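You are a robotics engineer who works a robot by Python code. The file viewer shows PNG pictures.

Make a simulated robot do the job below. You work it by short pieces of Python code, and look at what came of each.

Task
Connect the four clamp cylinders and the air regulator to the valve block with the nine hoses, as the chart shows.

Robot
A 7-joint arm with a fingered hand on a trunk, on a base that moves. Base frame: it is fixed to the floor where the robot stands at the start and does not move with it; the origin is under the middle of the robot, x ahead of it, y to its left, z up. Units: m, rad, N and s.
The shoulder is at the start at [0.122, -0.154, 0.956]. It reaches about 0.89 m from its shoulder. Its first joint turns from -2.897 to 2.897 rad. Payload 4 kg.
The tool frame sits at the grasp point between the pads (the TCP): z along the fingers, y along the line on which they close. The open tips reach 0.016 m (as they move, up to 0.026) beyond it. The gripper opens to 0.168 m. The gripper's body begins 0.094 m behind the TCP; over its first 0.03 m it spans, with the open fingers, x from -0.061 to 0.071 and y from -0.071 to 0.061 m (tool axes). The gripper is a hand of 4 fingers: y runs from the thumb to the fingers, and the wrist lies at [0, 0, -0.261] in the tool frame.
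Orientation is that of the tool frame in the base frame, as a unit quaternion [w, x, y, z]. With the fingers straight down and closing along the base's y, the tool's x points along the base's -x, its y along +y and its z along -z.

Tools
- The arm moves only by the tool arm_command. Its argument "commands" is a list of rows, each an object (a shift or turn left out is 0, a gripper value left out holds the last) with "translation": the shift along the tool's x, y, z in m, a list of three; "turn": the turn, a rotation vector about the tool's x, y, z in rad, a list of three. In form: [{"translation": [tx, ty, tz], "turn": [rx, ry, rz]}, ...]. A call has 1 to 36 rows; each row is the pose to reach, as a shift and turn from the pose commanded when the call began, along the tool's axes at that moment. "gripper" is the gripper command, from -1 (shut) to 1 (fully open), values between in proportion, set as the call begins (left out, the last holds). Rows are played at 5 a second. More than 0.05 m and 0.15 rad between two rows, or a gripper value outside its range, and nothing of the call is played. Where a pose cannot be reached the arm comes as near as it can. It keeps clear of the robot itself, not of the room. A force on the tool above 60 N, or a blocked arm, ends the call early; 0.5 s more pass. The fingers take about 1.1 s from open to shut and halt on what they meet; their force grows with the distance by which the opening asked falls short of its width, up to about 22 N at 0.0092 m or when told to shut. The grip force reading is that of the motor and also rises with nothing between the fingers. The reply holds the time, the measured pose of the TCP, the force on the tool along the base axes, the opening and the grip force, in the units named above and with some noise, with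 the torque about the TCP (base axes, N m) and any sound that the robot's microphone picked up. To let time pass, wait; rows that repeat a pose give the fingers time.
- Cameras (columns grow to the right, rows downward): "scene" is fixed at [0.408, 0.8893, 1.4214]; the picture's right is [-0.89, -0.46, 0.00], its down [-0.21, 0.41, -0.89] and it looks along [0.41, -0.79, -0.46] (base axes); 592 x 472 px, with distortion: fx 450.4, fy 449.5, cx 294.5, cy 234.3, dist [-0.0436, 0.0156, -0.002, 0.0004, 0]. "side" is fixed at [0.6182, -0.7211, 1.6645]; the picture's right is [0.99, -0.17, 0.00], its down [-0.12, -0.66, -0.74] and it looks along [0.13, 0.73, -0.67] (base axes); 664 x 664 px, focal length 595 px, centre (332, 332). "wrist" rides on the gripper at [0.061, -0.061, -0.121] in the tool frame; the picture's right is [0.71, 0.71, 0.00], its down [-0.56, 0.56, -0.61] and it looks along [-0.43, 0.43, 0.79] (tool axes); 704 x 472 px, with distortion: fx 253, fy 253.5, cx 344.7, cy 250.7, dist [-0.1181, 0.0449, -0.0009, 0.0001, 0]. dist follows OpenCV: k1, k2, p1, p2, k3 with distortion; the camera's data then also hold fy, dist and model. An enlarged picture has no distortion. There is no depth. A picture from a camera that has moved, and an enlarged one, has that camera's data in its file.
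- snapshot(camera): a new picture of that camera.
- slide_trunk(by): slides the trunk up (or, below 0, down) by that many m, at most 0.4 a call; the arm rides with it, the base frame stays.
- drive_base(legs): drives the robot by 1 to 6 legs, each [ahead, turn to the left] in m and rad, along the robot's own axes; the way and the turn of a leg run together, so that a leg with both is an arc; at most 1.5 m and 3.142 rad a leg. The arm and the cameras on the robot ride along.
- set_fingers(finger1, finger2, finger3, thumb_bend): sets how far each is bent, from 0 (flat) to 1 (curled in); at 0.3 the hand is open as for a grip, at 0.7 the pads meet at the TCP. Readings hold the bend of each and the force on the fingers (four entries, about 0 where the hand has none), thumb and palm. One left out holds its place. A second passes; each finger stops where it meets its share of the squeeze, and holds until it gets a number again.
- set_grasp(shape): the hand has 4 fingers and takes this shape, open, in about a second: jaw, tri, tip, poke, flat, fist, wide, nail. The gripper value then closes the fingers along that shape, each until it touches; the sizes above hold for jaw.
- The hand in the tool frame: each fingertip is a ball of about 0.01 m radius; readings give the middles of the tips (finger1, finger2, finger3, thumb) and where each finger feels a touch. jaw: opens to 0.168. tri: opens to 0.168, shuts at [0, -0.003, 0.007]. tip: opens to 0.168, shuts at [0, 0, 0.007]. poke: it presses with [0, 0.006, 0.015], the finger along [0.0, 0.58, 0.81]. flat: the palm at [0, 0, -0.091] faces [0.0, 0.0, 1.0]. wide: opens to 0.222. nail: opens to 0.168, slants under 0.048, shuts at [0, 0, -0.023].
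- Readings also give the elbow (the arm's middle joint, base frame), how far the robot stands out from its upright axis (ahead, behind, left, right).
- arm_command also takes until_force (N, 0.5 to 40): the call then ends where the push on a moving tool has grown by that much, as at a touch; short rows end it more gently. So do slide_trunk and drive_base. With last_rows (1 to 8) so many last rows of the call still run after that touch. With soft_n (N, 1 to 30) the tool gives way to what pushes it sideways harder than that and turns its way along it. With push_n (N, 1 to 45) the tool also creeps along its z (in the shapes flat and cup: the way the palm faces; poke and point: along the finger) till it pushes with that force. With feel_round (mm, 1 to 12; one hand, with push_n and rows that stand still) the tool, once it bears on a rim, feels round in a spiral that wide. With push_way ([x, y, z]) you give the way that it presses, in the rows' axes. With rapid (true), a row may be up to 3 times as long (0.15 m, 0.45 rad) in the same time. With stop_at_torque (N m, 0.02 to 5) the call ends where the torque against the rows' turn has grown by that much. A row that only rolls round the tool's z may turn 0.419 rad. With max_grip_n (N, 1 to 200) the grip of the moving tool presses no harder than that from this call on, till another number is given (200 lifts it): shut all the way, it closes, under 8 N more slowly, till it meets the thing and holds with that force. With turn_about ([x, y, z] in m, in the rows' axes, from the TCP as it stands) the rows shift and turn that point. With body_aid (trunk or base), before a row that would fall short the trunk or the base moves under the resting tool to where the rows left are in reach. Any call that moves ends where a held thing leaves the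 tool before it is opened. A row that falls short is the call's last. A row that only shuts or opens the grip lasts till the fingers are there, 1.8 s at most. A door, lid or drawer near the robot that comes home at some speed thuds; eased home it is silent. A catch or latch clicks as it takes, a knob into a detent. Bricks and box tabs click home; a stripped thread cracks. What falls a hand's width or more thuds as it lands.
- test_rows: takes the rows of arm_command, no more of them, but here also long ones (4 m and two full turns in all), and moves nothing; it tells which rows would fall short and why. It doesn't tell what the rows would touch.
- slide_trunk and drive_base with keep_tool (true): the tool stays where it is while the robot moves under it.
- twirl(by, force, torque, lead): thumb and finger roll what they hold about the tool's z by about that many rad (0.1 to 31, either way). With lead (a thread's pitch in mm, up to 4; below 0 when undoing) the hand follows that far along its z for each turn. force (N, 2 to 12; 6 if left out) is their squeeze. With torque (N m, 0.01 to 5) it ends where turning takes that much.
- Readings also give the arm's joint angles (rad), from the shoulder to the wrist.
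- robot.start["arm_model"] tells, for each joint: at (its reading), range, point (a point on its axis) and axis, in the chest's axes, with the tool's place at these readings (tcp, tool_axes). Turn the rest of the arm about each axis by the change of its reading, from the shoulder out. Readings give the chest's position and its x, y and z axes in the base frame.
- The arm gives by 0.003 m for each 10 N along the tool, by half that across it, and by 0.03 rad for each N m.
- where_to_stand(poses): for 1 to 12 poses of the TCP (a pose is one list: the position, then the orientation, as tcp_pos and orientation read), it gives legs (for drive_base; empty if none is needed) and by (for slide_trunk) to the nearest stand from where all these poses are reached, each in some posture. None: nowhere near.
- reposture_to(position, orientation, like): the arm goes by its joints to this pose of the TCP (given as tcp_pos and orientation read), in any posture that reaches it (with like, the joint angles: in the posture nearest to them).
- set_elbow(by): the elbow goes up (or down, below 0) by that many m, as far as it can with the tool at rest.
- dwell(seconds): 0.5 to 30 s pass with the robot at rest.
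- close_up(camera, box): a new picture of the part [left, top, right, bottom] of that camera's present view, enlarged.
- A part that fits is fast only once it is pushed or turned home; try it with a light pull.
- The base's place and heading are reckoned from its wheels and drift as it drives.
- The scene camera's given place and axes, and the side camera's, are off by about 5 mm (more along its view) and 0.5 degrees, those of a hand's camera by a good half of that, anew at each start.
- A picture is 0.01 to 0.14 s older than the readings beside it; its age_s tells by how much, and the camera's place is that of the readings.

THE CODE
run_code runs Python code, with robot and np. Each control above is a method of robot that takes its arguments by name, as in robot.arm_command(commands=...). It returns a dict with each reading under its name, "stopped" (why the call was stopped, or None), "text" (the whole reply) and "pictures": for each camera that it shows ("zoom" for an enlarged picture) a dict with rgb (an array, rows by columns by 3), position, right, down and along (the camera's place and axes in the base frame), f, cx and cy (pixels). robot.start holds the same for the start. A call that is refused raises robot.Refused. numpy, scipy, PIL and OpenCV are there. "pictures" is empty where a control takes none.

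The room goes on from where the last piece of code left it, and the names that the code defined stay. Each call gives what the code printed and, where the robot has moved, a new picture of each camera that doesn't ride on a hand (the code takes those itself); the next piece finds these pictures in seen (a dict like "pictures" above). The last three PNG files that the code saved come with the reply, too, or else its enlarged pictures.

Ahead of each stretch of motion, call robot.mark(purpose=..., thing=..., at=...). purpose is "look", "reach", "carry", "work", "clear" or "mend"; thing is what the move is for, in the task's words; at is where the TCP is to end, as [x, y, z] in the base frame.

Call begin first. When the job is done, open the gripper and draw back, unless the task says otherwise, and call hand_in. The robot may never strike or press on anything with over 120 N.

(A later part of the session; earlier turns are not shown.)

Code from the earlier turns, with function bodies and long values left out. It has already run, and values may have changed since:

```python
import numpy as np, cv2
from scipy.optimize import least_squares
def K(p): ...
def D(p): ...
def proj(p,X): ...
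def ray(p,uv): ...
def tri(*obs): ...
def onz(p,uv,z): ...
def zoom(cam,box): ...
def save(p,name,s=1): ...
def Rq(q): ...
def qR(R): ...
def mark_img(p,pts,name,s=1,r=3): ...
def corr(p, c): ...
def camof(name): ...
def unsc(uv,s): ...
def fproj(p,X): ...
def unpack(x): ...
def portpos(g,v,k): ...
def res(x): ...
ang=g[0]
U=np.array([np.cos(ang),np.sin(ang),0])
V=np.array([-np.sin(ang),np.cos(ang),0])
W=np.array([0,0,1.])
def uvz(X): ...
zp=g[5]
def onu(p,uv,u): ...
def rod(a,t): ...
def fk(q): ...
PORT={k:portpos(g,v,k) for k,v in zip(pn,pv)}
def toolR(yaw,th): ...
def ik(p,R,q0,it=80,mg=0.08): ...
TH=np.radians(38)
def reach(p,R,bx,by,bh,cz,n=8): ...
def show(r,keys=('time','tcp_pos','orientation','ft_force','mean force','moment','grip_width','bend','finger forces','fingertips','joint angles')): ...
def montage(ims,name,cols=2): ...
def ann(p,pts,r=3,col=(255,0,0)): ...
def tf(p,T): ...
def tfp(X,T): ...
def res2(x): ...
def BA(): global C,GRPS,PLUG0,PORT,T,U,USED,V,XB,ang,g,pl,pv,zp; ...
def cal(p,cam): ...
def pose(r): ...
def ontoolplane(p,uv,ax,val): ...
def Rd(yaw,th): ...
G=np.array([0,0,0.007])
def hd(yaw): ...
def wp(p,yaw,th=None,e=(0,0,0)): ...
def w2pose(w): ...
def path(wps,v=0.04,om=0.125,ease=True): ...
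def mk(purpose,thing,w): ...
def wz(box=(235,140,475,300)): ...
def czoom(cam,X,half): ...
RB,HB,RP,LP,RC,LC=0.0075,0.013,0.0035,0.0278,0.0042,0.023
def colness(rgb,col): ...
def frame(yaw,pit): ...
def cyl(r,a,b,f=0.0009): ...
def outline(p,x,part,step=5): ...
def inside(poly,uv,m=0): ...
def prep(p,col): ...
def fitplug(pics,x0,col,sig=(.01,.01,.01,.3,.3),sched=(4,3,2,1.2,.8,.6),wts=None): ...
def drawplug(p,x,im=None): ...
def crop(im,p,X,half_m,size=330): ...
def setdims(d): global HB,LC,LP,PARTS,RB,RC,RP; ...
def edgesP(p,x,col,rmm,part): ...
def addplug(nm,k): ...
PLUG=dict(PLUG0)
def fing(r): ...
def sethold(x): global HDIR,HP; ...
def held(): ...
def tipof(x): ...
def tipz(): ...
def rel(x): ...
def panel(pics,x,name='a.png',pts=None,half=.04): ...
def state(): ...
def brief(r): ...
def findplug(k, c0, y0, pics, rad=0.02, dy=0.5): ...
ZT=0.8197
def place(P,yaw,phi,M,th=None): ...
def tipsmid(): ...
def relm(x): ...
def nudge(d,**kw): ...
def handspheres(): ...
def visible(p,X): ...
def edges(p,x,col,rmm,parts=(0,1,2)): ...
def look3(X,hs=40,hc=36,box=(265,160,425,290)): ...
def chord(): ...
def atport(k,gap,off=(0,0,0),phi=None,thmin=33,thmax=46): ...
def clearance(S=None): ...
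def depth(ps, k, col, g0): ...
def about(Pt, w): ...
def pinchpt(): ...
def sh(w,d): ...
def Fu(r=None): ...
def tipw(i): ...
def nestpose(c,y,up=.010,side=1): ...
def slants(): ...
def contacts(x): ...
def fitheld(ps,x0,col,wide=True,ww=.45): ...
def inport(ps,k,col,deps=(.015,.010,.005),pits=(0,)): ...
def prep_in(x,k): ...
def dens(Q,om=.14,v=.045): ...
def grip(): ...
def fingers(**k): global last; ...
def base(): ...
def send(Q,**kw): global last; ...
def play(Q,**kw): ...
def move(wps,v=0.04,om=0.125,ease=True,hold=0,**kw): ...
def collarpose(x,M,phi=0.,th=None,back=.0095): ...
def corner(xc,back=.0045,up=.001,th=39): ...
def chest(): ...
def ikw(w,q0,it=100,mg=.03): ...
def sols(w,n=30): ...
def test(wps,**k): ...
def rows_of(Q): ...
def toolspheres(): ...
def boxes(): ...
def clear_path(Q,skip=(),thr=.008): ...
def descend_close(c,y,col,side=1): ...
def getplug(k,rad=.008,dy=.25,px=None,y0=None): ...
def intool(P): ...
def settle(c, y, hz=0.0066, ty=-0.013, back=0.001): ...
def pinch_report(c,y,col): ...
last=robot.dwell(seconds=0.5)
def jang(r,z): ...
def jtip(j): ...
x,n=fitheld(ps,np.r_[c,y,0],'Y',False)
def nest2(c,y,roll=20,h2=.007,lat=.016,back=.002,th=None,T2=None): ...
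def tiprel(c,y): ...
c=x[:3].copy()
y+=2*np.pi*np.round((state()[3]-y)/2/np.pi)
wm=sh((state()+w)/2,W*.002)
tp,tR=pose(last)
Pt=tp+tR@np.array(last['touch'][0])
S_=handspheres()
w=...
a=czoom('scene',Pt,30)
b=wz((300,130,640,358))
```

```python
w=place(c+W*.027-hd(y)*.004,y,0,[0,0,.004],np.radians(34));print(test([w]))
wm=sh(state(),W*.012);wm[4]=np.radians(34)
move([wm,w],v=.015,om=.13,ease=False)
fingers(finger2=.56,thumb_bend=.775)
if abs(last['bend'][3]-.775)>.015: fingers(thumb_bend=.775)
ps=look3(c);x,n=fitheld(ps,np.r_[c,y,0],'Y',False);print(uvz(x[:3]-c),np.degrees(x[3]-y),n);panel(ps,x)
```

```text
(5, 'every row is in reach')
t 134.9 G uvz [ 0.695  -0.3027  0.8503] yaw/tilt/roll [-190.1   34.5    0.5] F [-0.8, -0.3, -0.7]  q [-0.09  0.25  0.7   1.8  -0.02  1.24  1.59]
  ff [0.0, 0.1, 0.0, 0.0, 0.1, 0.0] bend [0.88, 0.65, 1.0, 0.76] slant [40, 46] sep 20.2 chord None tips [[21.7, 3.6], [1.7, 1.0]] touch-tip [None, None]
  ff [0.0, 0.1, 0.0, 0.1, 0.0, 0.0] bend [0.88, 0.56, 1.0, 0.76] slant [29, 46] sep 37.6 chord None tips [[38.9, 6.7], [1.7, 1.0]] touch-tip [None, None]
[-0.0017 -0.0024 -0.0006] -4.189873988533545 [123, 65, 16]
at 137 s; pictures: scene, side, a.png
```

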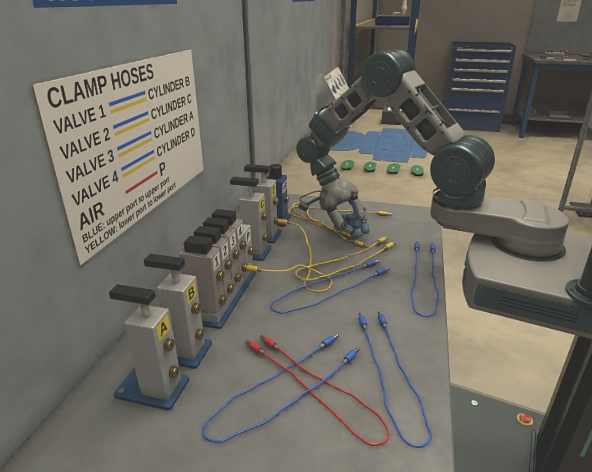

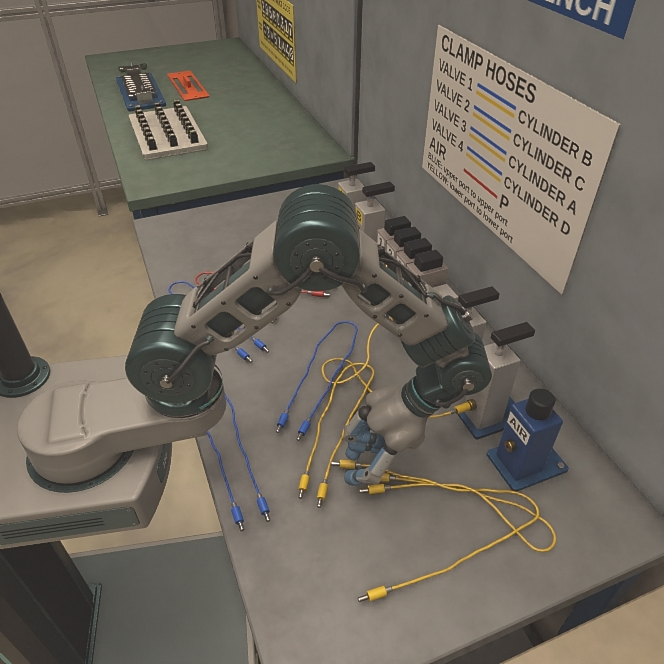

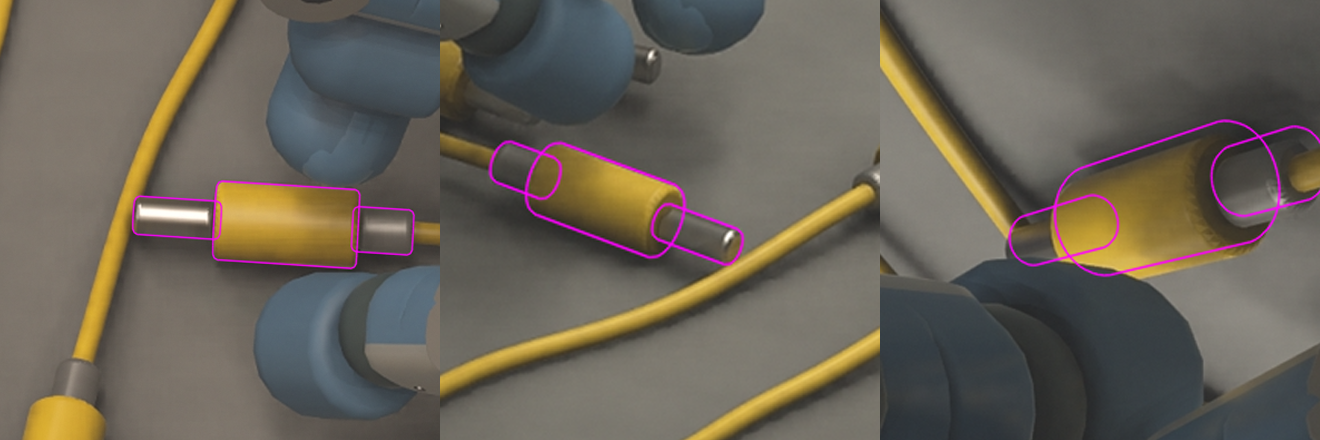

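```python
c=x[:3].copy();c[2]=zp;y=x[3];y+=2*np.pi*np.round((state()[3]-y)/2/np.pi)
print(tiprel(c,y))
fingers(thumb_bend=.85);print(last['fingertips'],tiprel(c,y))
def nest3(c,y,roll=20,h2=.007,lat=.016,back=.002,th=None,side=1,T2=None):
    T2=np.array(last['fingertips'][1 if side>0 else 3]) if T2 is None else T2
    return place(c+np.cross(W,hd(y))*lat*side+W*h2-hd(y)*back,y,np.radians(roll*side),T2,th)
def preview(w,c,y):
    p_,R_=w2pose(w);Lc,rr=toolspheres();q=Lc@R_.T+p_;Fm=np.c_[hd(y),np.cross(W,hd(y)),W];t=np.array(last['fingertips'])@R_.T+p_
    print('tips',((t[[1,3]]-c)@Fm*1e3).round(1).tolist(),'knuckles',((q[[2,14,26,38]]-c)@Fm*1e3).round(0).tolist(),'low',((q[:,2]-rr-ZT)*1e3).min().round(1),int(np.argmin(q[:,2]-rr)))
for ro in (16,20,24): preview(nest3(c,y,ro,side=-1),c,y)
```

```text
[[-7.5, 37.4, 24.0], [-8.2, 0.1, 28.7]]
  ff [0.1, 0.0, 0.0, 0.0, 0.0, 0.1] bend [0.88, 0.56, 1.0, 0.83] slant [29, 53] sep 33.8 chord None tips [[38.9, 6.7], [7.0, -4.5]] touch-tip [None, None]
[[-0.0176, 0.0002, -0.0267], [-0.0006, 0.0389, 0.0067], [0.023, 0.0001, -0.0561], [-0.0007, 0.007, -0.0045]] [[-7.5, 37.4, 23.9], [-11.4, 5.2, 33.3]]
tips [[-0.9, 17.8, 5.4], [-2.0, -16.0, 7.0]] knuckles [[-55.0, -33.0, 7.0], [-38.0, 32.0, 51.0], [5.0, -33.0, 55.0], [-16.0, -72.0, 24.0]] low 0.2 36
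tips [[-2.3, 17.8, 7.2], [-2.0, -16.0, 7.0]] knuckles [[-55.0, -35.0, 6.0], [-39.0, 28.0, 54.0], [6.0, -35.0, 54.0], [-13.0, -74.0, 20.0]] low -0.2 2
tips [[-3.8, 17.7, 9.1], [-2.0, -16.0, 7.0]] knuckles [[-54.0, -37.0, 5.0], [-41.0, 23.0, 56.0], [6.0, -37.0, 53.0], [-11.0, -75.0, 17.0]] low -1.3 2
at 138 s; pictures: scene, side
```

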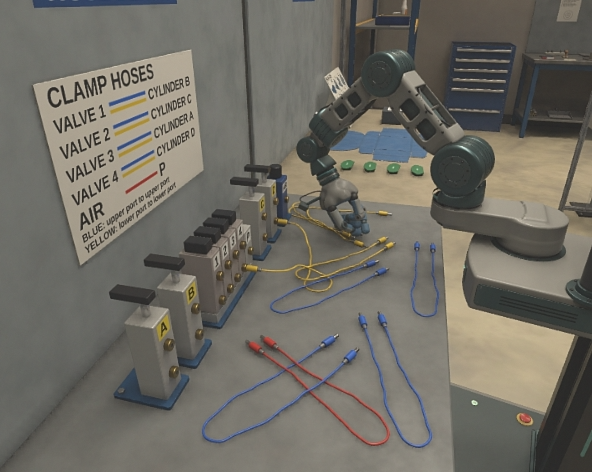

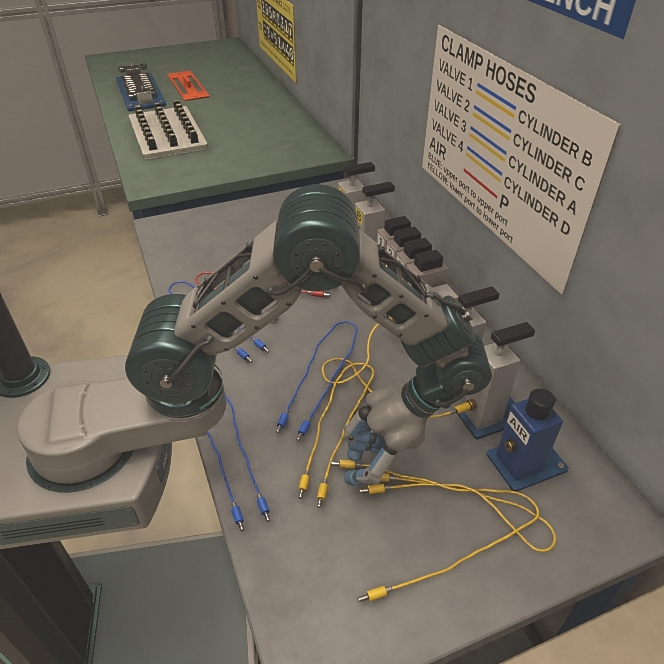

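```python
w=nest3(c,y,21,h2=.0075,lat=.0155,back=.004,th=np.radians(35.5),side=-1);preview(w,c,y)
wm=sh(w,W*.014);print(test([wm,w]),clear_path(path([wm,w]),thr=.01))
mk('reach','yellow hose plug',w)
move([wm,sh(w,W*.005)],v=.012,om=.12,ease=False);print(tiprel(c,y),last['finger forces'],Fu())
move([w],v=.004,ease=False,until_force=2.5);print(tiprel(c,y),last['finger forces'],Fu())
ps=look3(c);x,n=fitheld(ps,np.r_[c,y,0],'Y',False);print(uvz(x[:3]-c),np.degrees(x[3]-y),n);panel(ps,x)
```

```text
tips [[-4.6, 18.3, 8.2], [-4.0, -15.5, 7.5]] knuckles [[-56.0, -35.0, 9.0], [-40.0, 27.0, 57.0], [6.0, -35.0, 54.0], [-14.0, -74.0, 21.0]] low 0.4 36
(5, 'every row is in reach') {'D bar': (-6.6, 'row', 4, 'part', 54), 'table': (0.4, 'row', 4, 'part', 36), 'D': (0.8, 'row', 4, 'part', 54), 'C': (9.7, 'row', 4, 'part', 54), 'C bar': (7.7, 'row', 4, 'part', 54)}
t 139.3 G uvz [ 0.6922 -0.2826  0.8277] yaw/tilt/roll [-194.3   35.4  -21. ] F [0.4, -0.7, -0.6]  q [-0.14 -0.02  0.84  1.73  0.4   1.24  1.51]
[[-1.5, 18.5, 12.9], [-0.9, -15.3, 12.1]] [0.0, 0.0, 0.1, 0.0, 0.0, 0.0] [ 0.2 -0.8 -0.6]
t 140.1 G uvz [ 0.6961 -0.2838  0.8228] yaw/tilt/roll [-194.3   35.2  -21. ] F [-0.1, -0.5, 0.3]  q [-0.14 -0.02  0.87  1.7   0.4   1.24  1.51]
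[[-5.6, 17.8, 8.0], [-4.9, -16.0, 7.2]] [0.0, 0.0, 0.1, 0.1, 0.0, 0.0] [-0.2 -0.5  0.3]
[ 0.0001 -0.     -0.0005] -0.0556323043275091 [77, 36, 0]
at 140 s; pictures: scene, side, a.png
```

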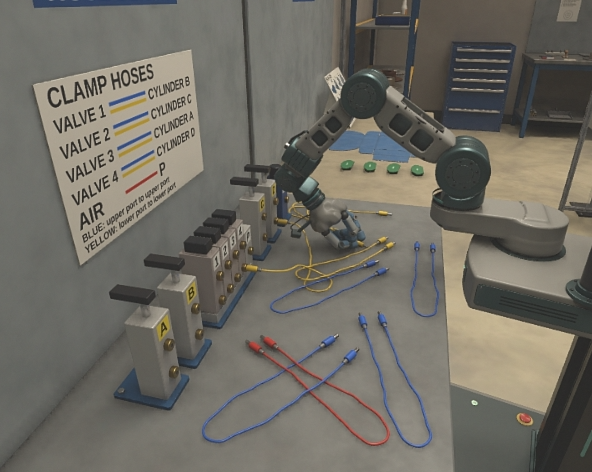

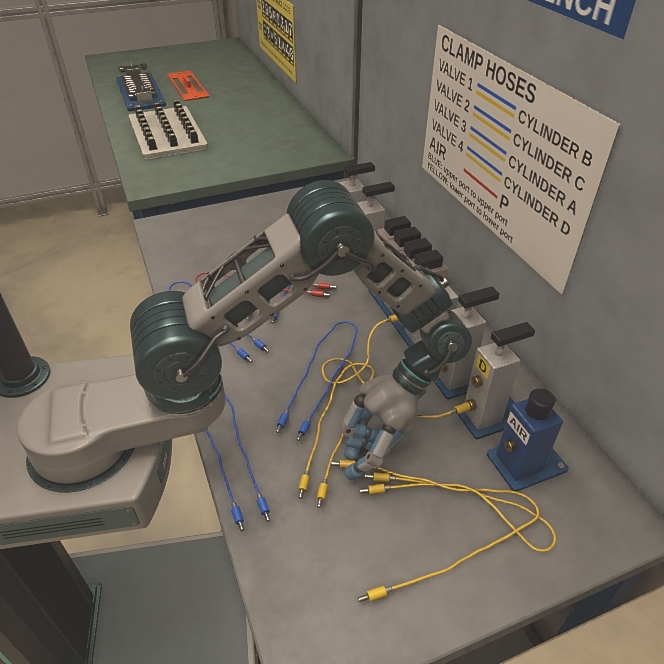

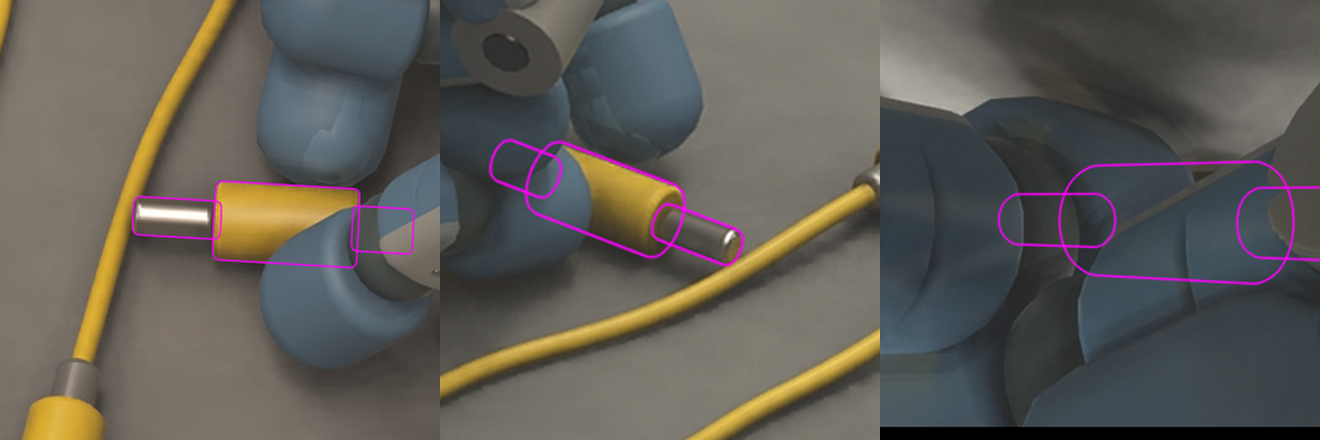

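```python
fingers(finger2=.64,thumb_bend=.865);print(tiprel(c,y),Fu())
ps=look3(c)[:2];x,n=fitheld(ps,np.r_[c,y,0],'Y',False);print(uvz(x[:3]-c),np.degrees(x[3]-y),n,tiprel(x[:3],y),contacts(x));sethold(x);panel(ps,x)
last=robot.dwell(seconds=0.5);grip();print(last['time'],tiprel(c,y),Fu(),contacts(x))
```

```text
ff [0.1, 5.3, 0.0, 0.0, 4.9, 0.0] bend [0.89, 0.59, 1.0, 0.85] slant [30, 54] sep 28.1 chord 17.5 tips [[31.5, 8.8], [7.3, -5.5]] touch-tip [[2.7, -6.6, 0.6], [1.9, 2.2, 6.6]]
[[-3.4, 12.7, 4.1], [-7.1, -15.0, 7.1]] [ 0.1 -0.4  0.8]
[ 0.0006  0.002  -0.0006] -3.40766721205224 [73, 33] [[-3.7, 14.8, 4.6], [-7.4, -13.0, 7.7]] [{'ax': (-4.8), 'rad': (8.6), 'ang': 4}, {'ax': (-5.3), 'rad': (9.1), 'ang': 14}]
  ff [0.0, 5.5, 0.0, 0.0, 5.0, 0.0] bend [0.89, 0.59, 1.0, 0.86] slant [30, 55] sep 27.3 chord 20.0 tips [[31.5, 8.8], [8.7, -6.2]] touch-tip [[2.5, -6.1, 1.5], [3.1, 0.0, 5.6]]
141.9 [[-3.3, 12.8, 4.1], [-6.7, -13.9, 8.7]] [-0.  -0.1  1.5] [{'ax': (-4.2), 'rad': (9.4), 'ang': 1}, {'ax': (-6.0), 'rad': (10.7), 'ang': 17}]
at 142 s; pictures: scene, side, a.png
```

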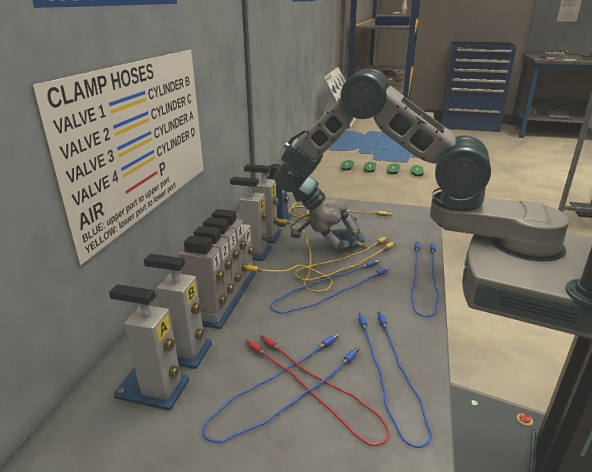

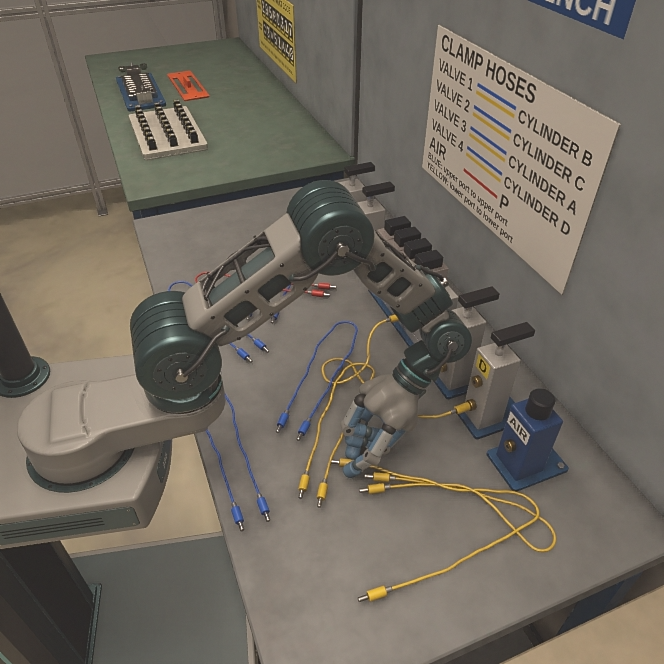

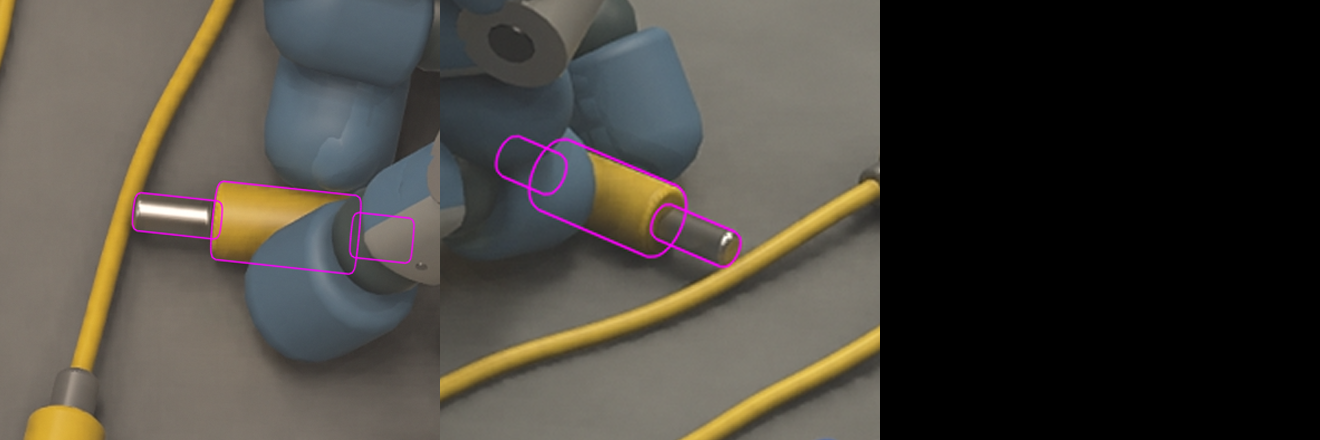

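```python
ps=look3(c)[:2];x,n=fitheld(ps,x,'Y',False);print(uvz(x[:3]-c),np.degrees(x[3:]-[y,0]),n,tiprel(x[:3],y));sethold(x);print(HP,HDIR)
for ph in (-21,-14,-7,0,7):
    w=atport('3l',-.008,phi=np.radians(ph),thmin=20);print(ph,np.degrees(w[3:6]).round(1),clear_path([w],thr=.004));preview(w,PORT['3l']-U*(LP-.008),ang)
```

```text
[ 0.0006  0.002  -0.0006] [-3.897  -0.7942] [74, 34] [[-3.6, 14.8, 4.6], [-7.1, -11.9, 9.3]]
[-0.0007  0.0156  0.0089] [-0.8066 -0.2749  0.5232]
-21 [ 15.9  36.  -21. ] {'port 4u': (-0.1, 'row', 0, 'part', 26), 'plug 4l': (-1.6, 'row', 0, 'part', 41)}
tips [[-4.7, 14.5, 4.5], [-6.4, -12.3, 9.2]] knuckles [[-56.0, -36.0, 8.0], [-41.0, 22.0, 52.0], [7.0, -32.0, 54.0], [-11.0, -71.0, 21.0]] low 45.2 12
-14 [ 20.   35.4 -14. ] {'port 4u': (2.0, 'row', 0, 'part', 26), 'plug 4l': (2.2, 'row', 0, 'part', 41)}
tips [[-4.7, 14.9, 3.1], [-6.4, -11.3, 10.4]] knuckles [[-56.0, -35.0, 11.0], [-41.0, 27.0, 50.0], [7.0, -27.0, 57.0], [-11.0, -69.0, 28.0]] low 43.4 12
-7 [24.  34.4 -7. ] {}
tips [[-4.7, 15.1, 1.5], [-6.4, -10.2, 11.5]] knuckles [[-56.0, -34.0, 15.0], [-41.0, 32.0, 47.0], [7.0, -21.0, 60.0], [-11.0, -66.0, 35.0]] low 41.5 12
0 [27.9 33.   0. ] {'port 3u': (0.7, 'row', 0, 'part', 26)}
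tips [[-4.7, 15.2, -0.1], [-6.4, -9.0, 12.5]] knuckles [[-56.0, -32.0, 18.0], [-41.0, 37.0, 43.0], [7.0, -14.0, 62.0], [-11.0, -62.0, 41.0]] low 39.6 12
7 [31.6 31.1  7. ] {'port 3u': (-0.4, 'row', 0, 'part', 26)}
tips [[-4.7, 15.1, -1.7], [-6.4, -7.6, 13.4]] knuckles [[-56.0, -30.0, 22.0], [-41.0, 41.0, 39.0], [7.0, -8.0, 63.0], [-11.0, -57.0, 48.0]] low 37.6 12
at 142 s; pictures: 471_zoom.png, 472_zoom.png, 473_zoom.png
```

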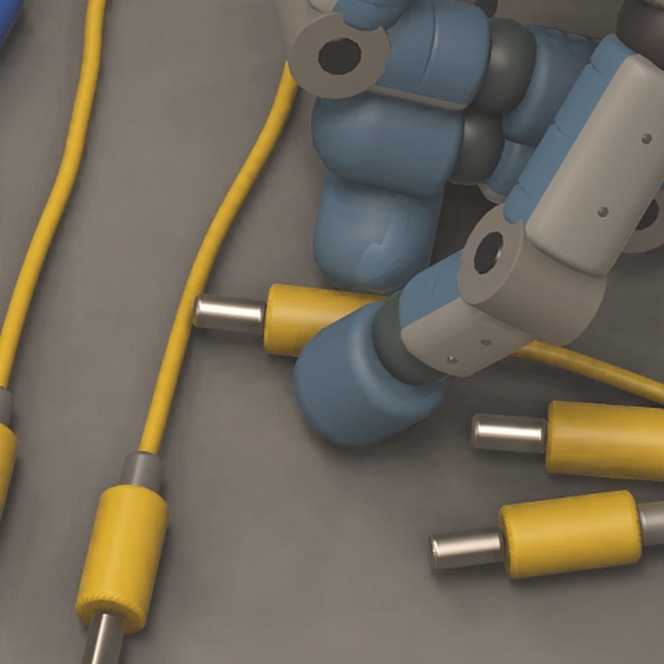

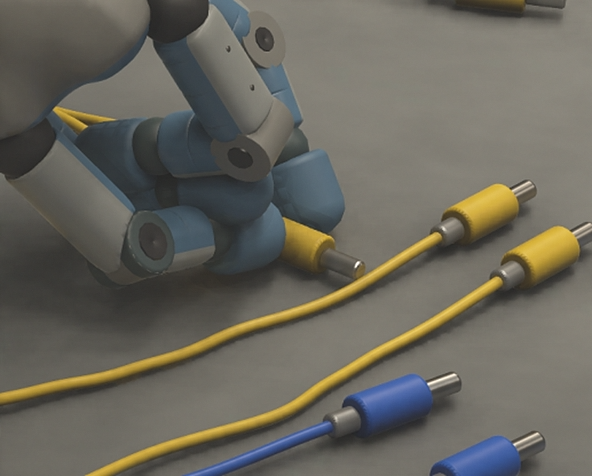

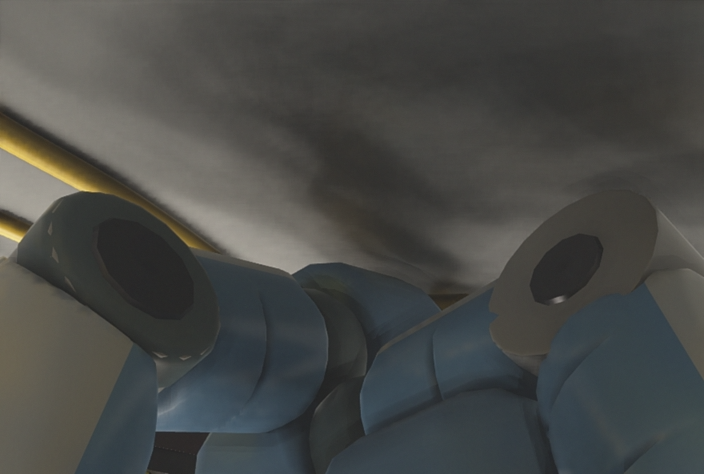

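```python
def Pu(u,v,z): return U*u+V*v+W*z
def rad(*a): return [np.radians(b) for b in a]
st=state();we=atport('3l',.010,phi=np.radians(-7),thmin=20);wa=sh(we,-U*.045+W*.008)
w0=sh(st,W*.022+hd(y)*.002);w0[4]-=np.radians(3)
w1=wp(Pu(.69,-.275,.885),*rad(-183,26),(np.radians(-15),0,0));w2=wp(Pu(.715,-.20,.91),*rad(-110,17),(np.radians(-8),0,0));w3=wp(Pu(.77,-.06,.90),*rad(-20,24),(np.radians(-7),0,0))
wps=[w1,w2,w3,wa,we];print(test([w0]+wps,om=.14),clear_path(path([w0]+wps)))
```

```text
(30, 'every row is in reach') {}
at 142 s; pictures: scene, side
```

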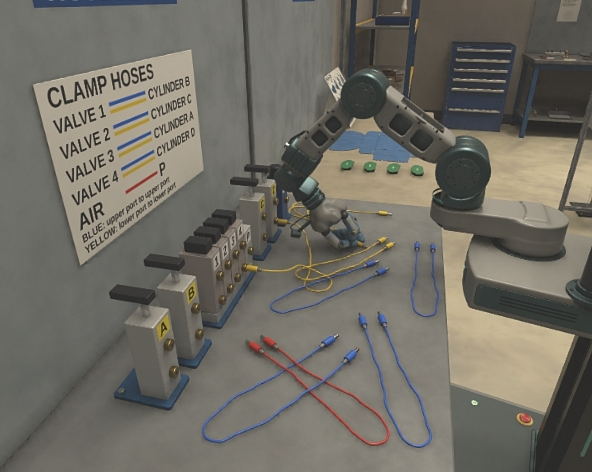

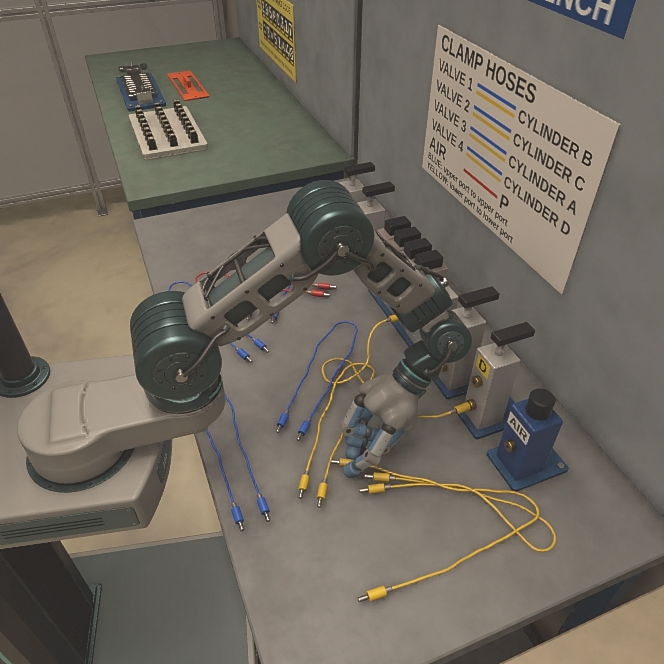

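```python
def holding(sepmin=21): return min(last['finger forces'][1],last['finger forces'][4])>2.0 and tipsmid()[2]*1e3>sepmin
mk('carry','yellow hose plug to valve 3 lower port',we)
move([w0],v=.012,ease=False);grip()
if holding(24):
    move(wps,om=.14);grip()
    if holding():
        ps=look3(held()[:3]);x,n=fitheld(ps[:2],held(),'Y');print(n,'moved in grip',uvz(x[:3]-held()[:3])*1e3,prep_in(x,'3l'));panel(ps,x)
```

```text
t 142.8 G uvz [ 0.6937 -0.2827  0.8449] yaw/tilt/roll [-194.4   32.5  -21. ] F [0.9, 0.6, -1.2]  q [-0.15 -0.01  0.75  1.79  0.4   1.22  1.52]
  ff [0.1, 4.6, 0.0, 0.0, 5.1, 0.1] bend [0.89, 0.59, 1.0, 0.86] slant [30, 55] sep 27.1 chord 16.2 tips [[30.6, 9.7], [8.7, -6.2]] touch-tip [[1.2, -6.4, -2.5], [3.7, 0.9, 6.5]]
t 145.4 G uvz [ 0.716  -0.2045  0.9053] yaw/tilt/roll [-118.    19.2   -9.4] F [-0.7, 0.2, 0.2]  q [-0.2  -0.44  0.18  2.3   0.45  0.84  0.78]
  >> ['heard: thud', 'stopped in row 12: the held thing left the tool; the commanded pose is now the measured one']
  ff [0.0, 0.1, 0.0, 0.0, 0.1, 0.1] bend [0.88, 0.64, 1.0, 0.83] slant [35, 54] sep 19.7 chord None tips [[22.5, 7.1], [6.9, -4.9]] touch-tip [None, None]
at 145 s; pictures: scene, side
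```

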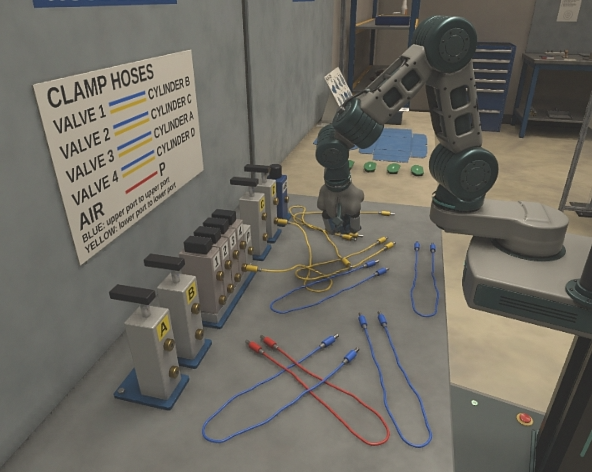

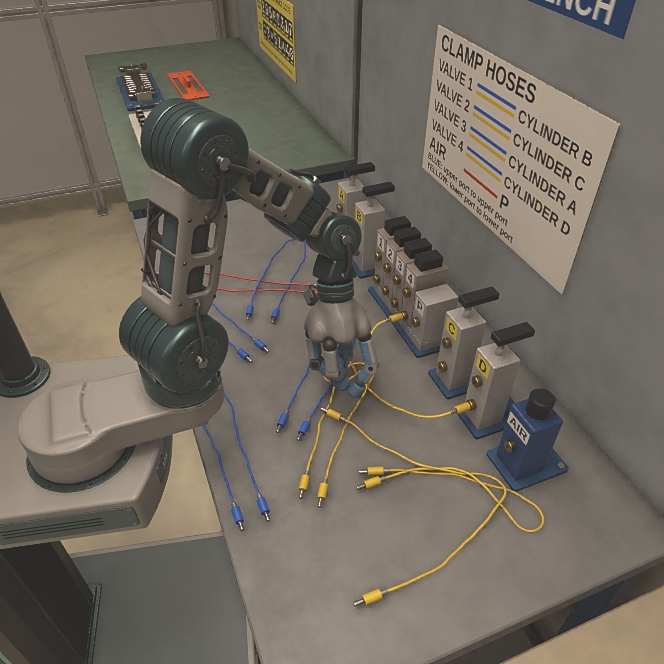

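```python
pS=cal(seen['side'],'side')
z1=zoom('side',[280,360,560,640]);save(z1,'a.png')
x,n,pics=getplug('Y4a',px=(331,413),y0=-215,dy=.4);PLUG['Y4a']=(x[:3],x[3])
for k in('Y3a','Y3b','Y4b','Y1a','Y1b'):
    x_,n,_=getplug(k,rad=.024,dy=.3)
Q=path.__globals__['np'].array(wps);print([ (uvz(q[:3]),np.degrees(q[3]).round()) for q in wps])
z2=zoom('scene',[255,190,415,318]);save(z2,'b.png')
```

```text
Y4a [ 0.7093 -0.1941  0.8263] [-221.4    0.1] [96, 51]
Y3a [ 0.7276 -0.3312  0.8267] [-187.4   -1.3] [121, 52]
Y3b [ 0.7134 -0.3491  0.8264] [-168.    -1.4] [125, 25]
Y4b [ 0.6348 -0.5183  0.8259] [-168.1   -0.3] [140, 54]
Y1a [ 0.6096 -0.3087  0.8259] [-110.3    0. ] [113, 52]
Y1b [ 0.6321 -0.3344  0.8258] [-110.5    0.1] [115, 48]
[(array([ 0.69 , -0.275,  0.885]), np.float64(-183.0)), (array([ 0.715, -0.2  ,  0.91 ]), np.float64(-110.0)), (array([ 0.77, -0.06,  0.9 ]), np.float64(-20.0)), (array([ 0.8399, -0.0122,  0.8788]), np.float64(24.0)), (array([ 0.8849, -0.0122,  0.8708]), np.float64(24.0))]
at 145 s; pictures: a.png, b.png
```

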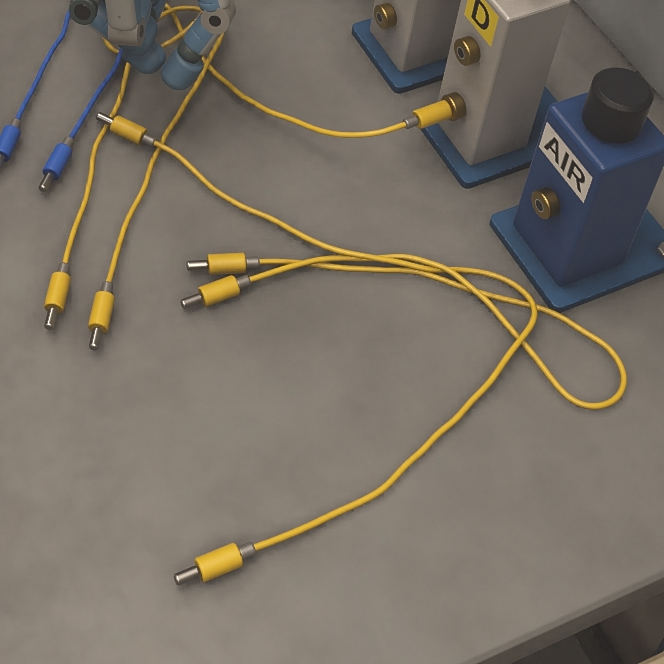

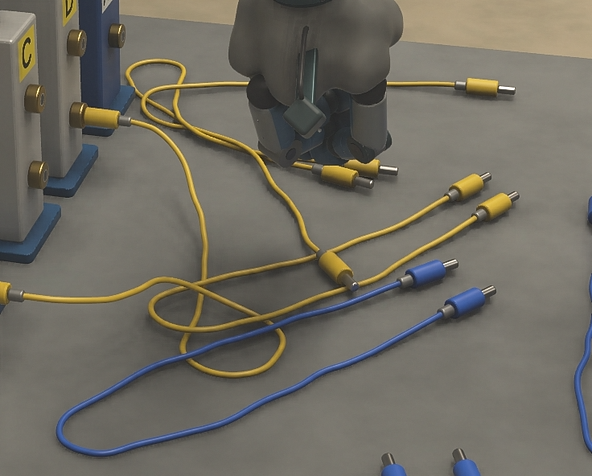

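```python
def unw(a,near=None):
    near=np.radians(-90) if near is None else near;return a+2*np.pi*np.round((near-a)/2/np.pi)
def nest4(c,head,fl,roll=21,h2=.007,lat=.0155,back=.001,th=36,T2=np.array([0,-.0025,-.0042]),near=None):
    yaw=unw(head-np.pi*fl,near)
    return place(c+np.cross(W,hd(yaw))*lat+W*h2-hd(head)*back,yaw,np.radians(roll),T2,np.radians(th)*(-1)**fl)
def atport2(k,gap,fl,phi,off=(0,0,0)):
    Rx=rod(np.array([1.,0,0]),np.radians(phi));v=least_squares(lambda v:Rd(v[0],v[1])@Rx@HDIR-U,[ang-np.pi*fl,TH*(-1)**fl]).x;R=Rd(*v)@Rx
    tcp=PORT[k]-U*gap+np.array(off)-R@(HP+HDIR*LP);return wp(tcp+R@G,v[0],v[1],(np.radians(phi),0,0))
def safe(wps,om=.14,v=.04,ok=('table',),lim=0):
    t=test(wps,om=om,v=v);cp=clear_path(path(wps,om=om,v=v));print(t,cp)
    return t[1].startswith('every row') and all(d[0]>lim or k in ok for k,d in cp.items())
def overlay(w,name='a.png',cam='side',half=70,parts=(0,2,12,14,24,26,36,38,39,40,41,15,16,17)):
    p_,R_=w2pose(w);Lc,rr=toolspheres();q=Lc@R_.T+p_;p=czoom(cam,p_,half);im=p['rgb'].copy()
    for i in parts:
        if q[i,2]-rr[i]-ZT<.018:
            cc=[[q[i,0]+rr[i]*np.cos(a),q[i,1]+rr[i]*np.sin(a),zp] for a in np.linspace(0,6.3,20)];uv=fproj(p,np.array(cc)).astype(np.int32)
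            cv2.polylines(im,[uv],True,(255,0,255),1);cv2.putText(im,str(int((q[i,2]-rr[i]-ZT)*1e3)),tuple(int(a) for a in uv.mean(0)),0,.45,(255,255,255),1)
    save(im,name)
import cv2
c,y=PLUG['Y4a'];c=c.copy();c[2]=zp
mk('mend','yellow hose plug that slipped',nest4(c,y,1))
fingers(finger2=.775,thumb_bend=.56)
if abs(last['bend'][1]-.77)>.012 or abs(last['bend'][3]-.56)>.012: fingers(finger2=.775,thumb_bend=.56)
w=nest4(c,y,1,T2=np.array(last['fingertips'][1]));preview(w,c,y);print(np.degrees(w[3:6]));overlay(w)
w1=sh(w,W*.005);wa=sh(w,W*.05);wa[4]*=.85
print(safe([wa,w1]))
```

```text
ff [0.0, 0.0, 0.0, 0.0, 0.0, 0.0] bend [0.88, 0.77, 1.0, 0.57] slant [52, 32] sep 32.7 chord None tips [[-3.6, -3.5], [-34.9, 5.8]] touch-tip [None, None]
tips [[-1.0, -15.5, 7.0], [-2.6, 17.1, 9.0]] knuckles [[13.0, -32.0, 59.0], [-11.0, -73.0, 21.0], [-50.0, -32.0, 14.0], [-37.0, 29.0, 57.0]] low 0.6 12
[-41.3874 -36.      21.    ]
(15, 'every row is in reach') {'C bar': (-13.0, 'row', 14, 'part', 54), 'D bar': (-10.0, 'row', 14, 'part', 54), 'table': (5.6, 'row', 14, 'part', 12), 'C': (-1.6, 'row', 14, 'part', 54), 'D': (0.2, 'row', 14, 'part', 54)}
False
at 147 s; pictures: scene, side, a.png
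```

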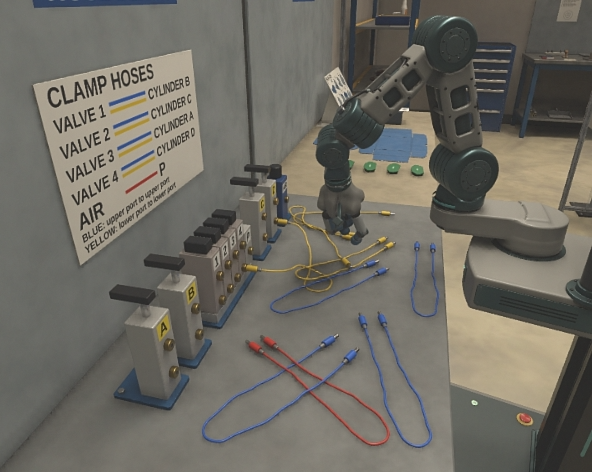

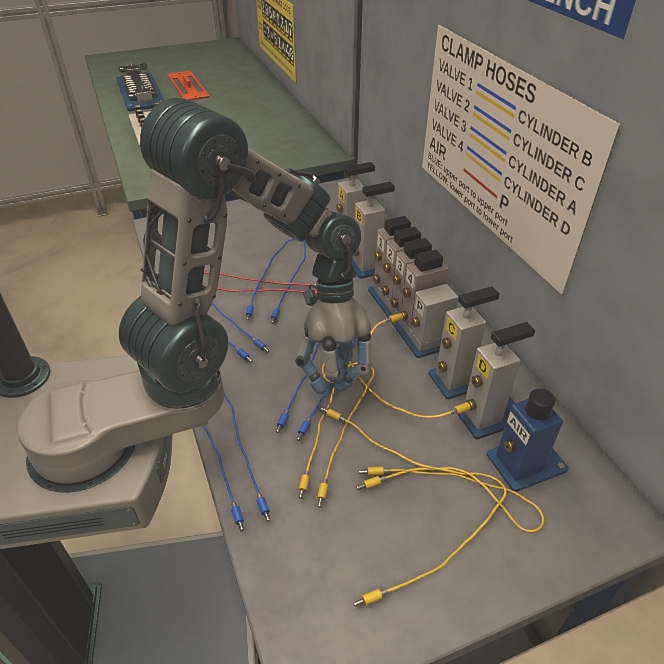

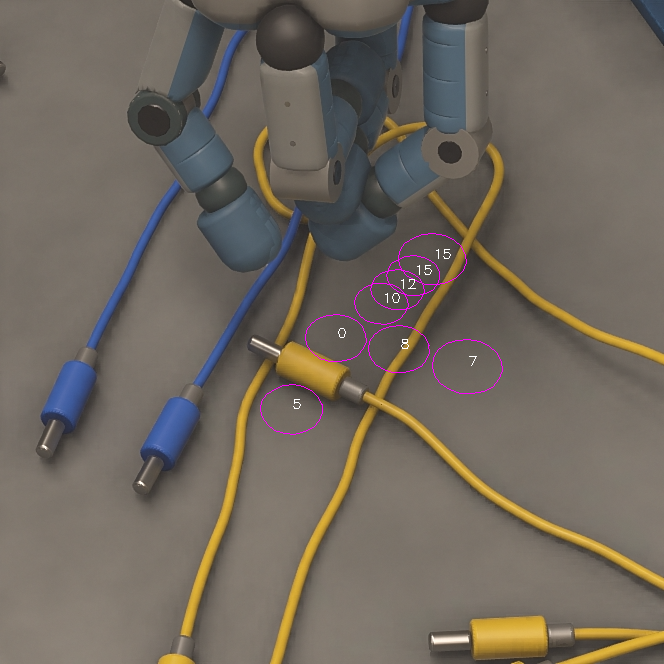

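```python
w=nest4(c,y,1,roll=18.5,th=33.5,h2=.0072,back=.001,T2=np.array(last['fingertips'][1]));preview(w,c,y)
w1=sh(w,W*.005);wa=sh(w,W*.05);wa[4]*=.85
if safe([wa,w1]):
    move([wa,w1],om=.14);print(tiprel(c,y),last['finger forces']);grip()
    ps=look3(c);x,n=fitheld(ps[:2],np.r_[c,y,0],'Y',False);print(uvz(x[:3]-c),np.degrees(x[3]-y),n);panel(ps,x)
```

```text
tips [[-1.0, -15.5, 7.2], [-1.7, 17.1, 8.1]] knuckles [[15.0, -31.0, 59.0], [-12.0, -72.0, 24.0], [-50.0, -31.0, 17.0], [-34.0, 32.0, 57.0]] low 0.8 12
(14, 'every row is in reach') {'table': (5.8, 'row', 13, 'part', 12), 'C bar': (0.6, 'row', 13, 'part', 54), 'D bar': (2.0, 'row', 13, 'part', 54)}
t 150.0 G uvz [ 0.7168 -0.1814  0.8297] yaw/tilt/roll [-41.3 -33.4  18.2] F [-0.1, 0.0, -0.2]  q [ 0.15 -0.3   0.86  1.67 -0.54  1.2  -0.36]
[[-0.7, -13.4, 12.1], [-1.1, 23.4, 12.9]] [0.0, 0.1, 0.0, 0.0, 0.0, 0.0]
  ff [0.0, 0.1, 0.0, 0.0, 0.0, 0.0] bend [0.88, 0.77, 1.0, 0.56] slant [52, 29] sep 36.8 chord None tips [[-3.6, -3.5], [-38.8, 7.2]] touch-tip [None, None]
[ 0.0001 -0.     -0.0004] 0.2912497442249714 [40, 33]
at 150 s; pictures: scene, side, a.png
```

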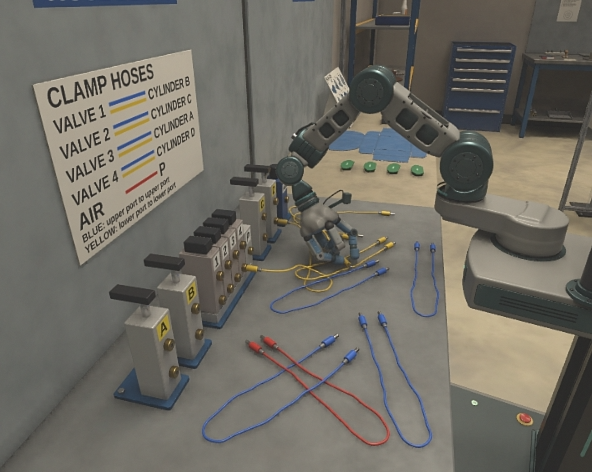

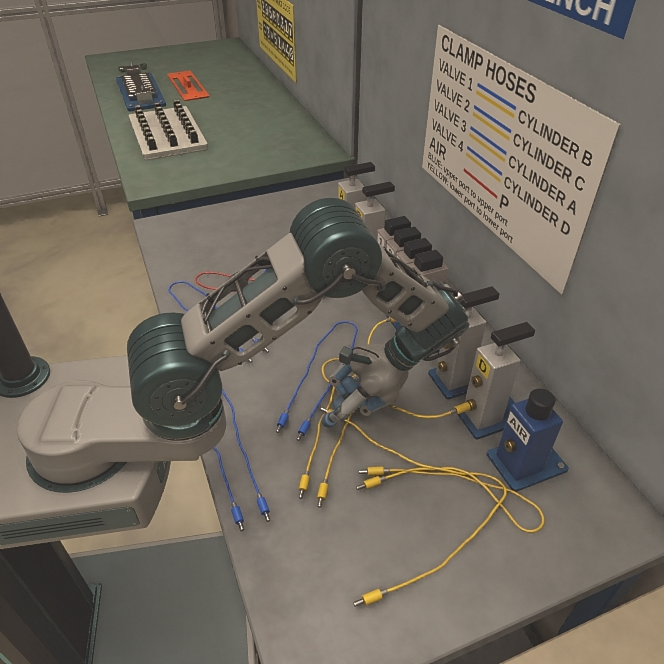

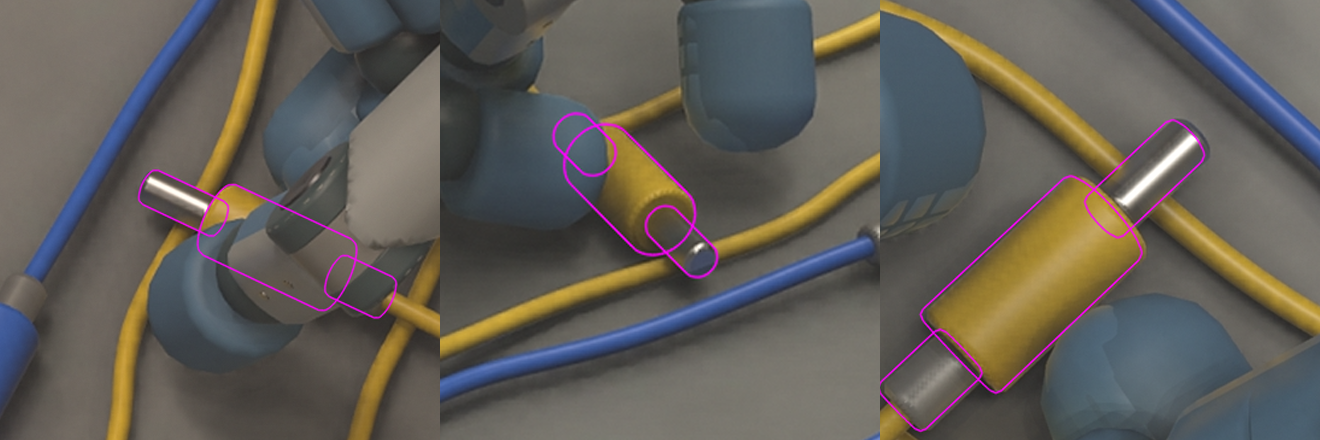

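```python
move([w],v=.004,ease=False,until_force=2.5);print(tiprel(c,y),last['finger forces'],Fu())
fingers(finger2=.80,thumb_bend=.655);print(tiprel(c,y),Fu())
ps=look3(c);x,n=fitheld(ps,np.r_[c,y,0],'Y',False);print(uvz(x[:3]-c),np.degrees(x[3:]-[y,0]),n,tiprel(x[:3],y),contacts(x));sethold(x);panel(ps,x)
```

```text
t 150.7 G uvz [ 0.7196 -0.1814  0.8251] yaw/tilt/roll [-41.6 -33.5  18.9] F [-0.2, -0.2, -0.1]  q [ 0.14 -0.28  0.88  1.64 -0.55  1.2  -0.36]
[[-2.4, -15.7, 7.4], [-2.9, 21.0, 8.5]] [0.0, 0.0, 0.1, 0.0, 0.0, 0.1] [-0.2 -0.2 -0.1]
  ff [0.1, 15.2, 0.0, 0.0, 17.6, 0.0] bend [0.88, 0.76, 1.0, 0.65] slant [53, 34] sep 25.6 chord 12.8 tips [[-0.8, -4.7], [-23.1, 7.8]] touch-tip [[-2.5, -3.4, 9.8], [-3.0, 6.8, 1.5]]
[[-1.6, -17.5, 8.7], [1.7, 7.7, 5.4]] [-0.9 -0.7  2.8]
[ 0.0038  0.0031 -0.0001] [-1.7023 -3.371 ] [39, 27, 37] [[-1.8, -12.6, 8.8], [1.6, 12.6, 5.5]] [{'ax': (0.8), 'rad': (6.2), 'ang': 6}, {'ax': (0.8), 'rad': (6.7), 'ang': 7}]
at 152 s; pictures: scene, side, a.png
```

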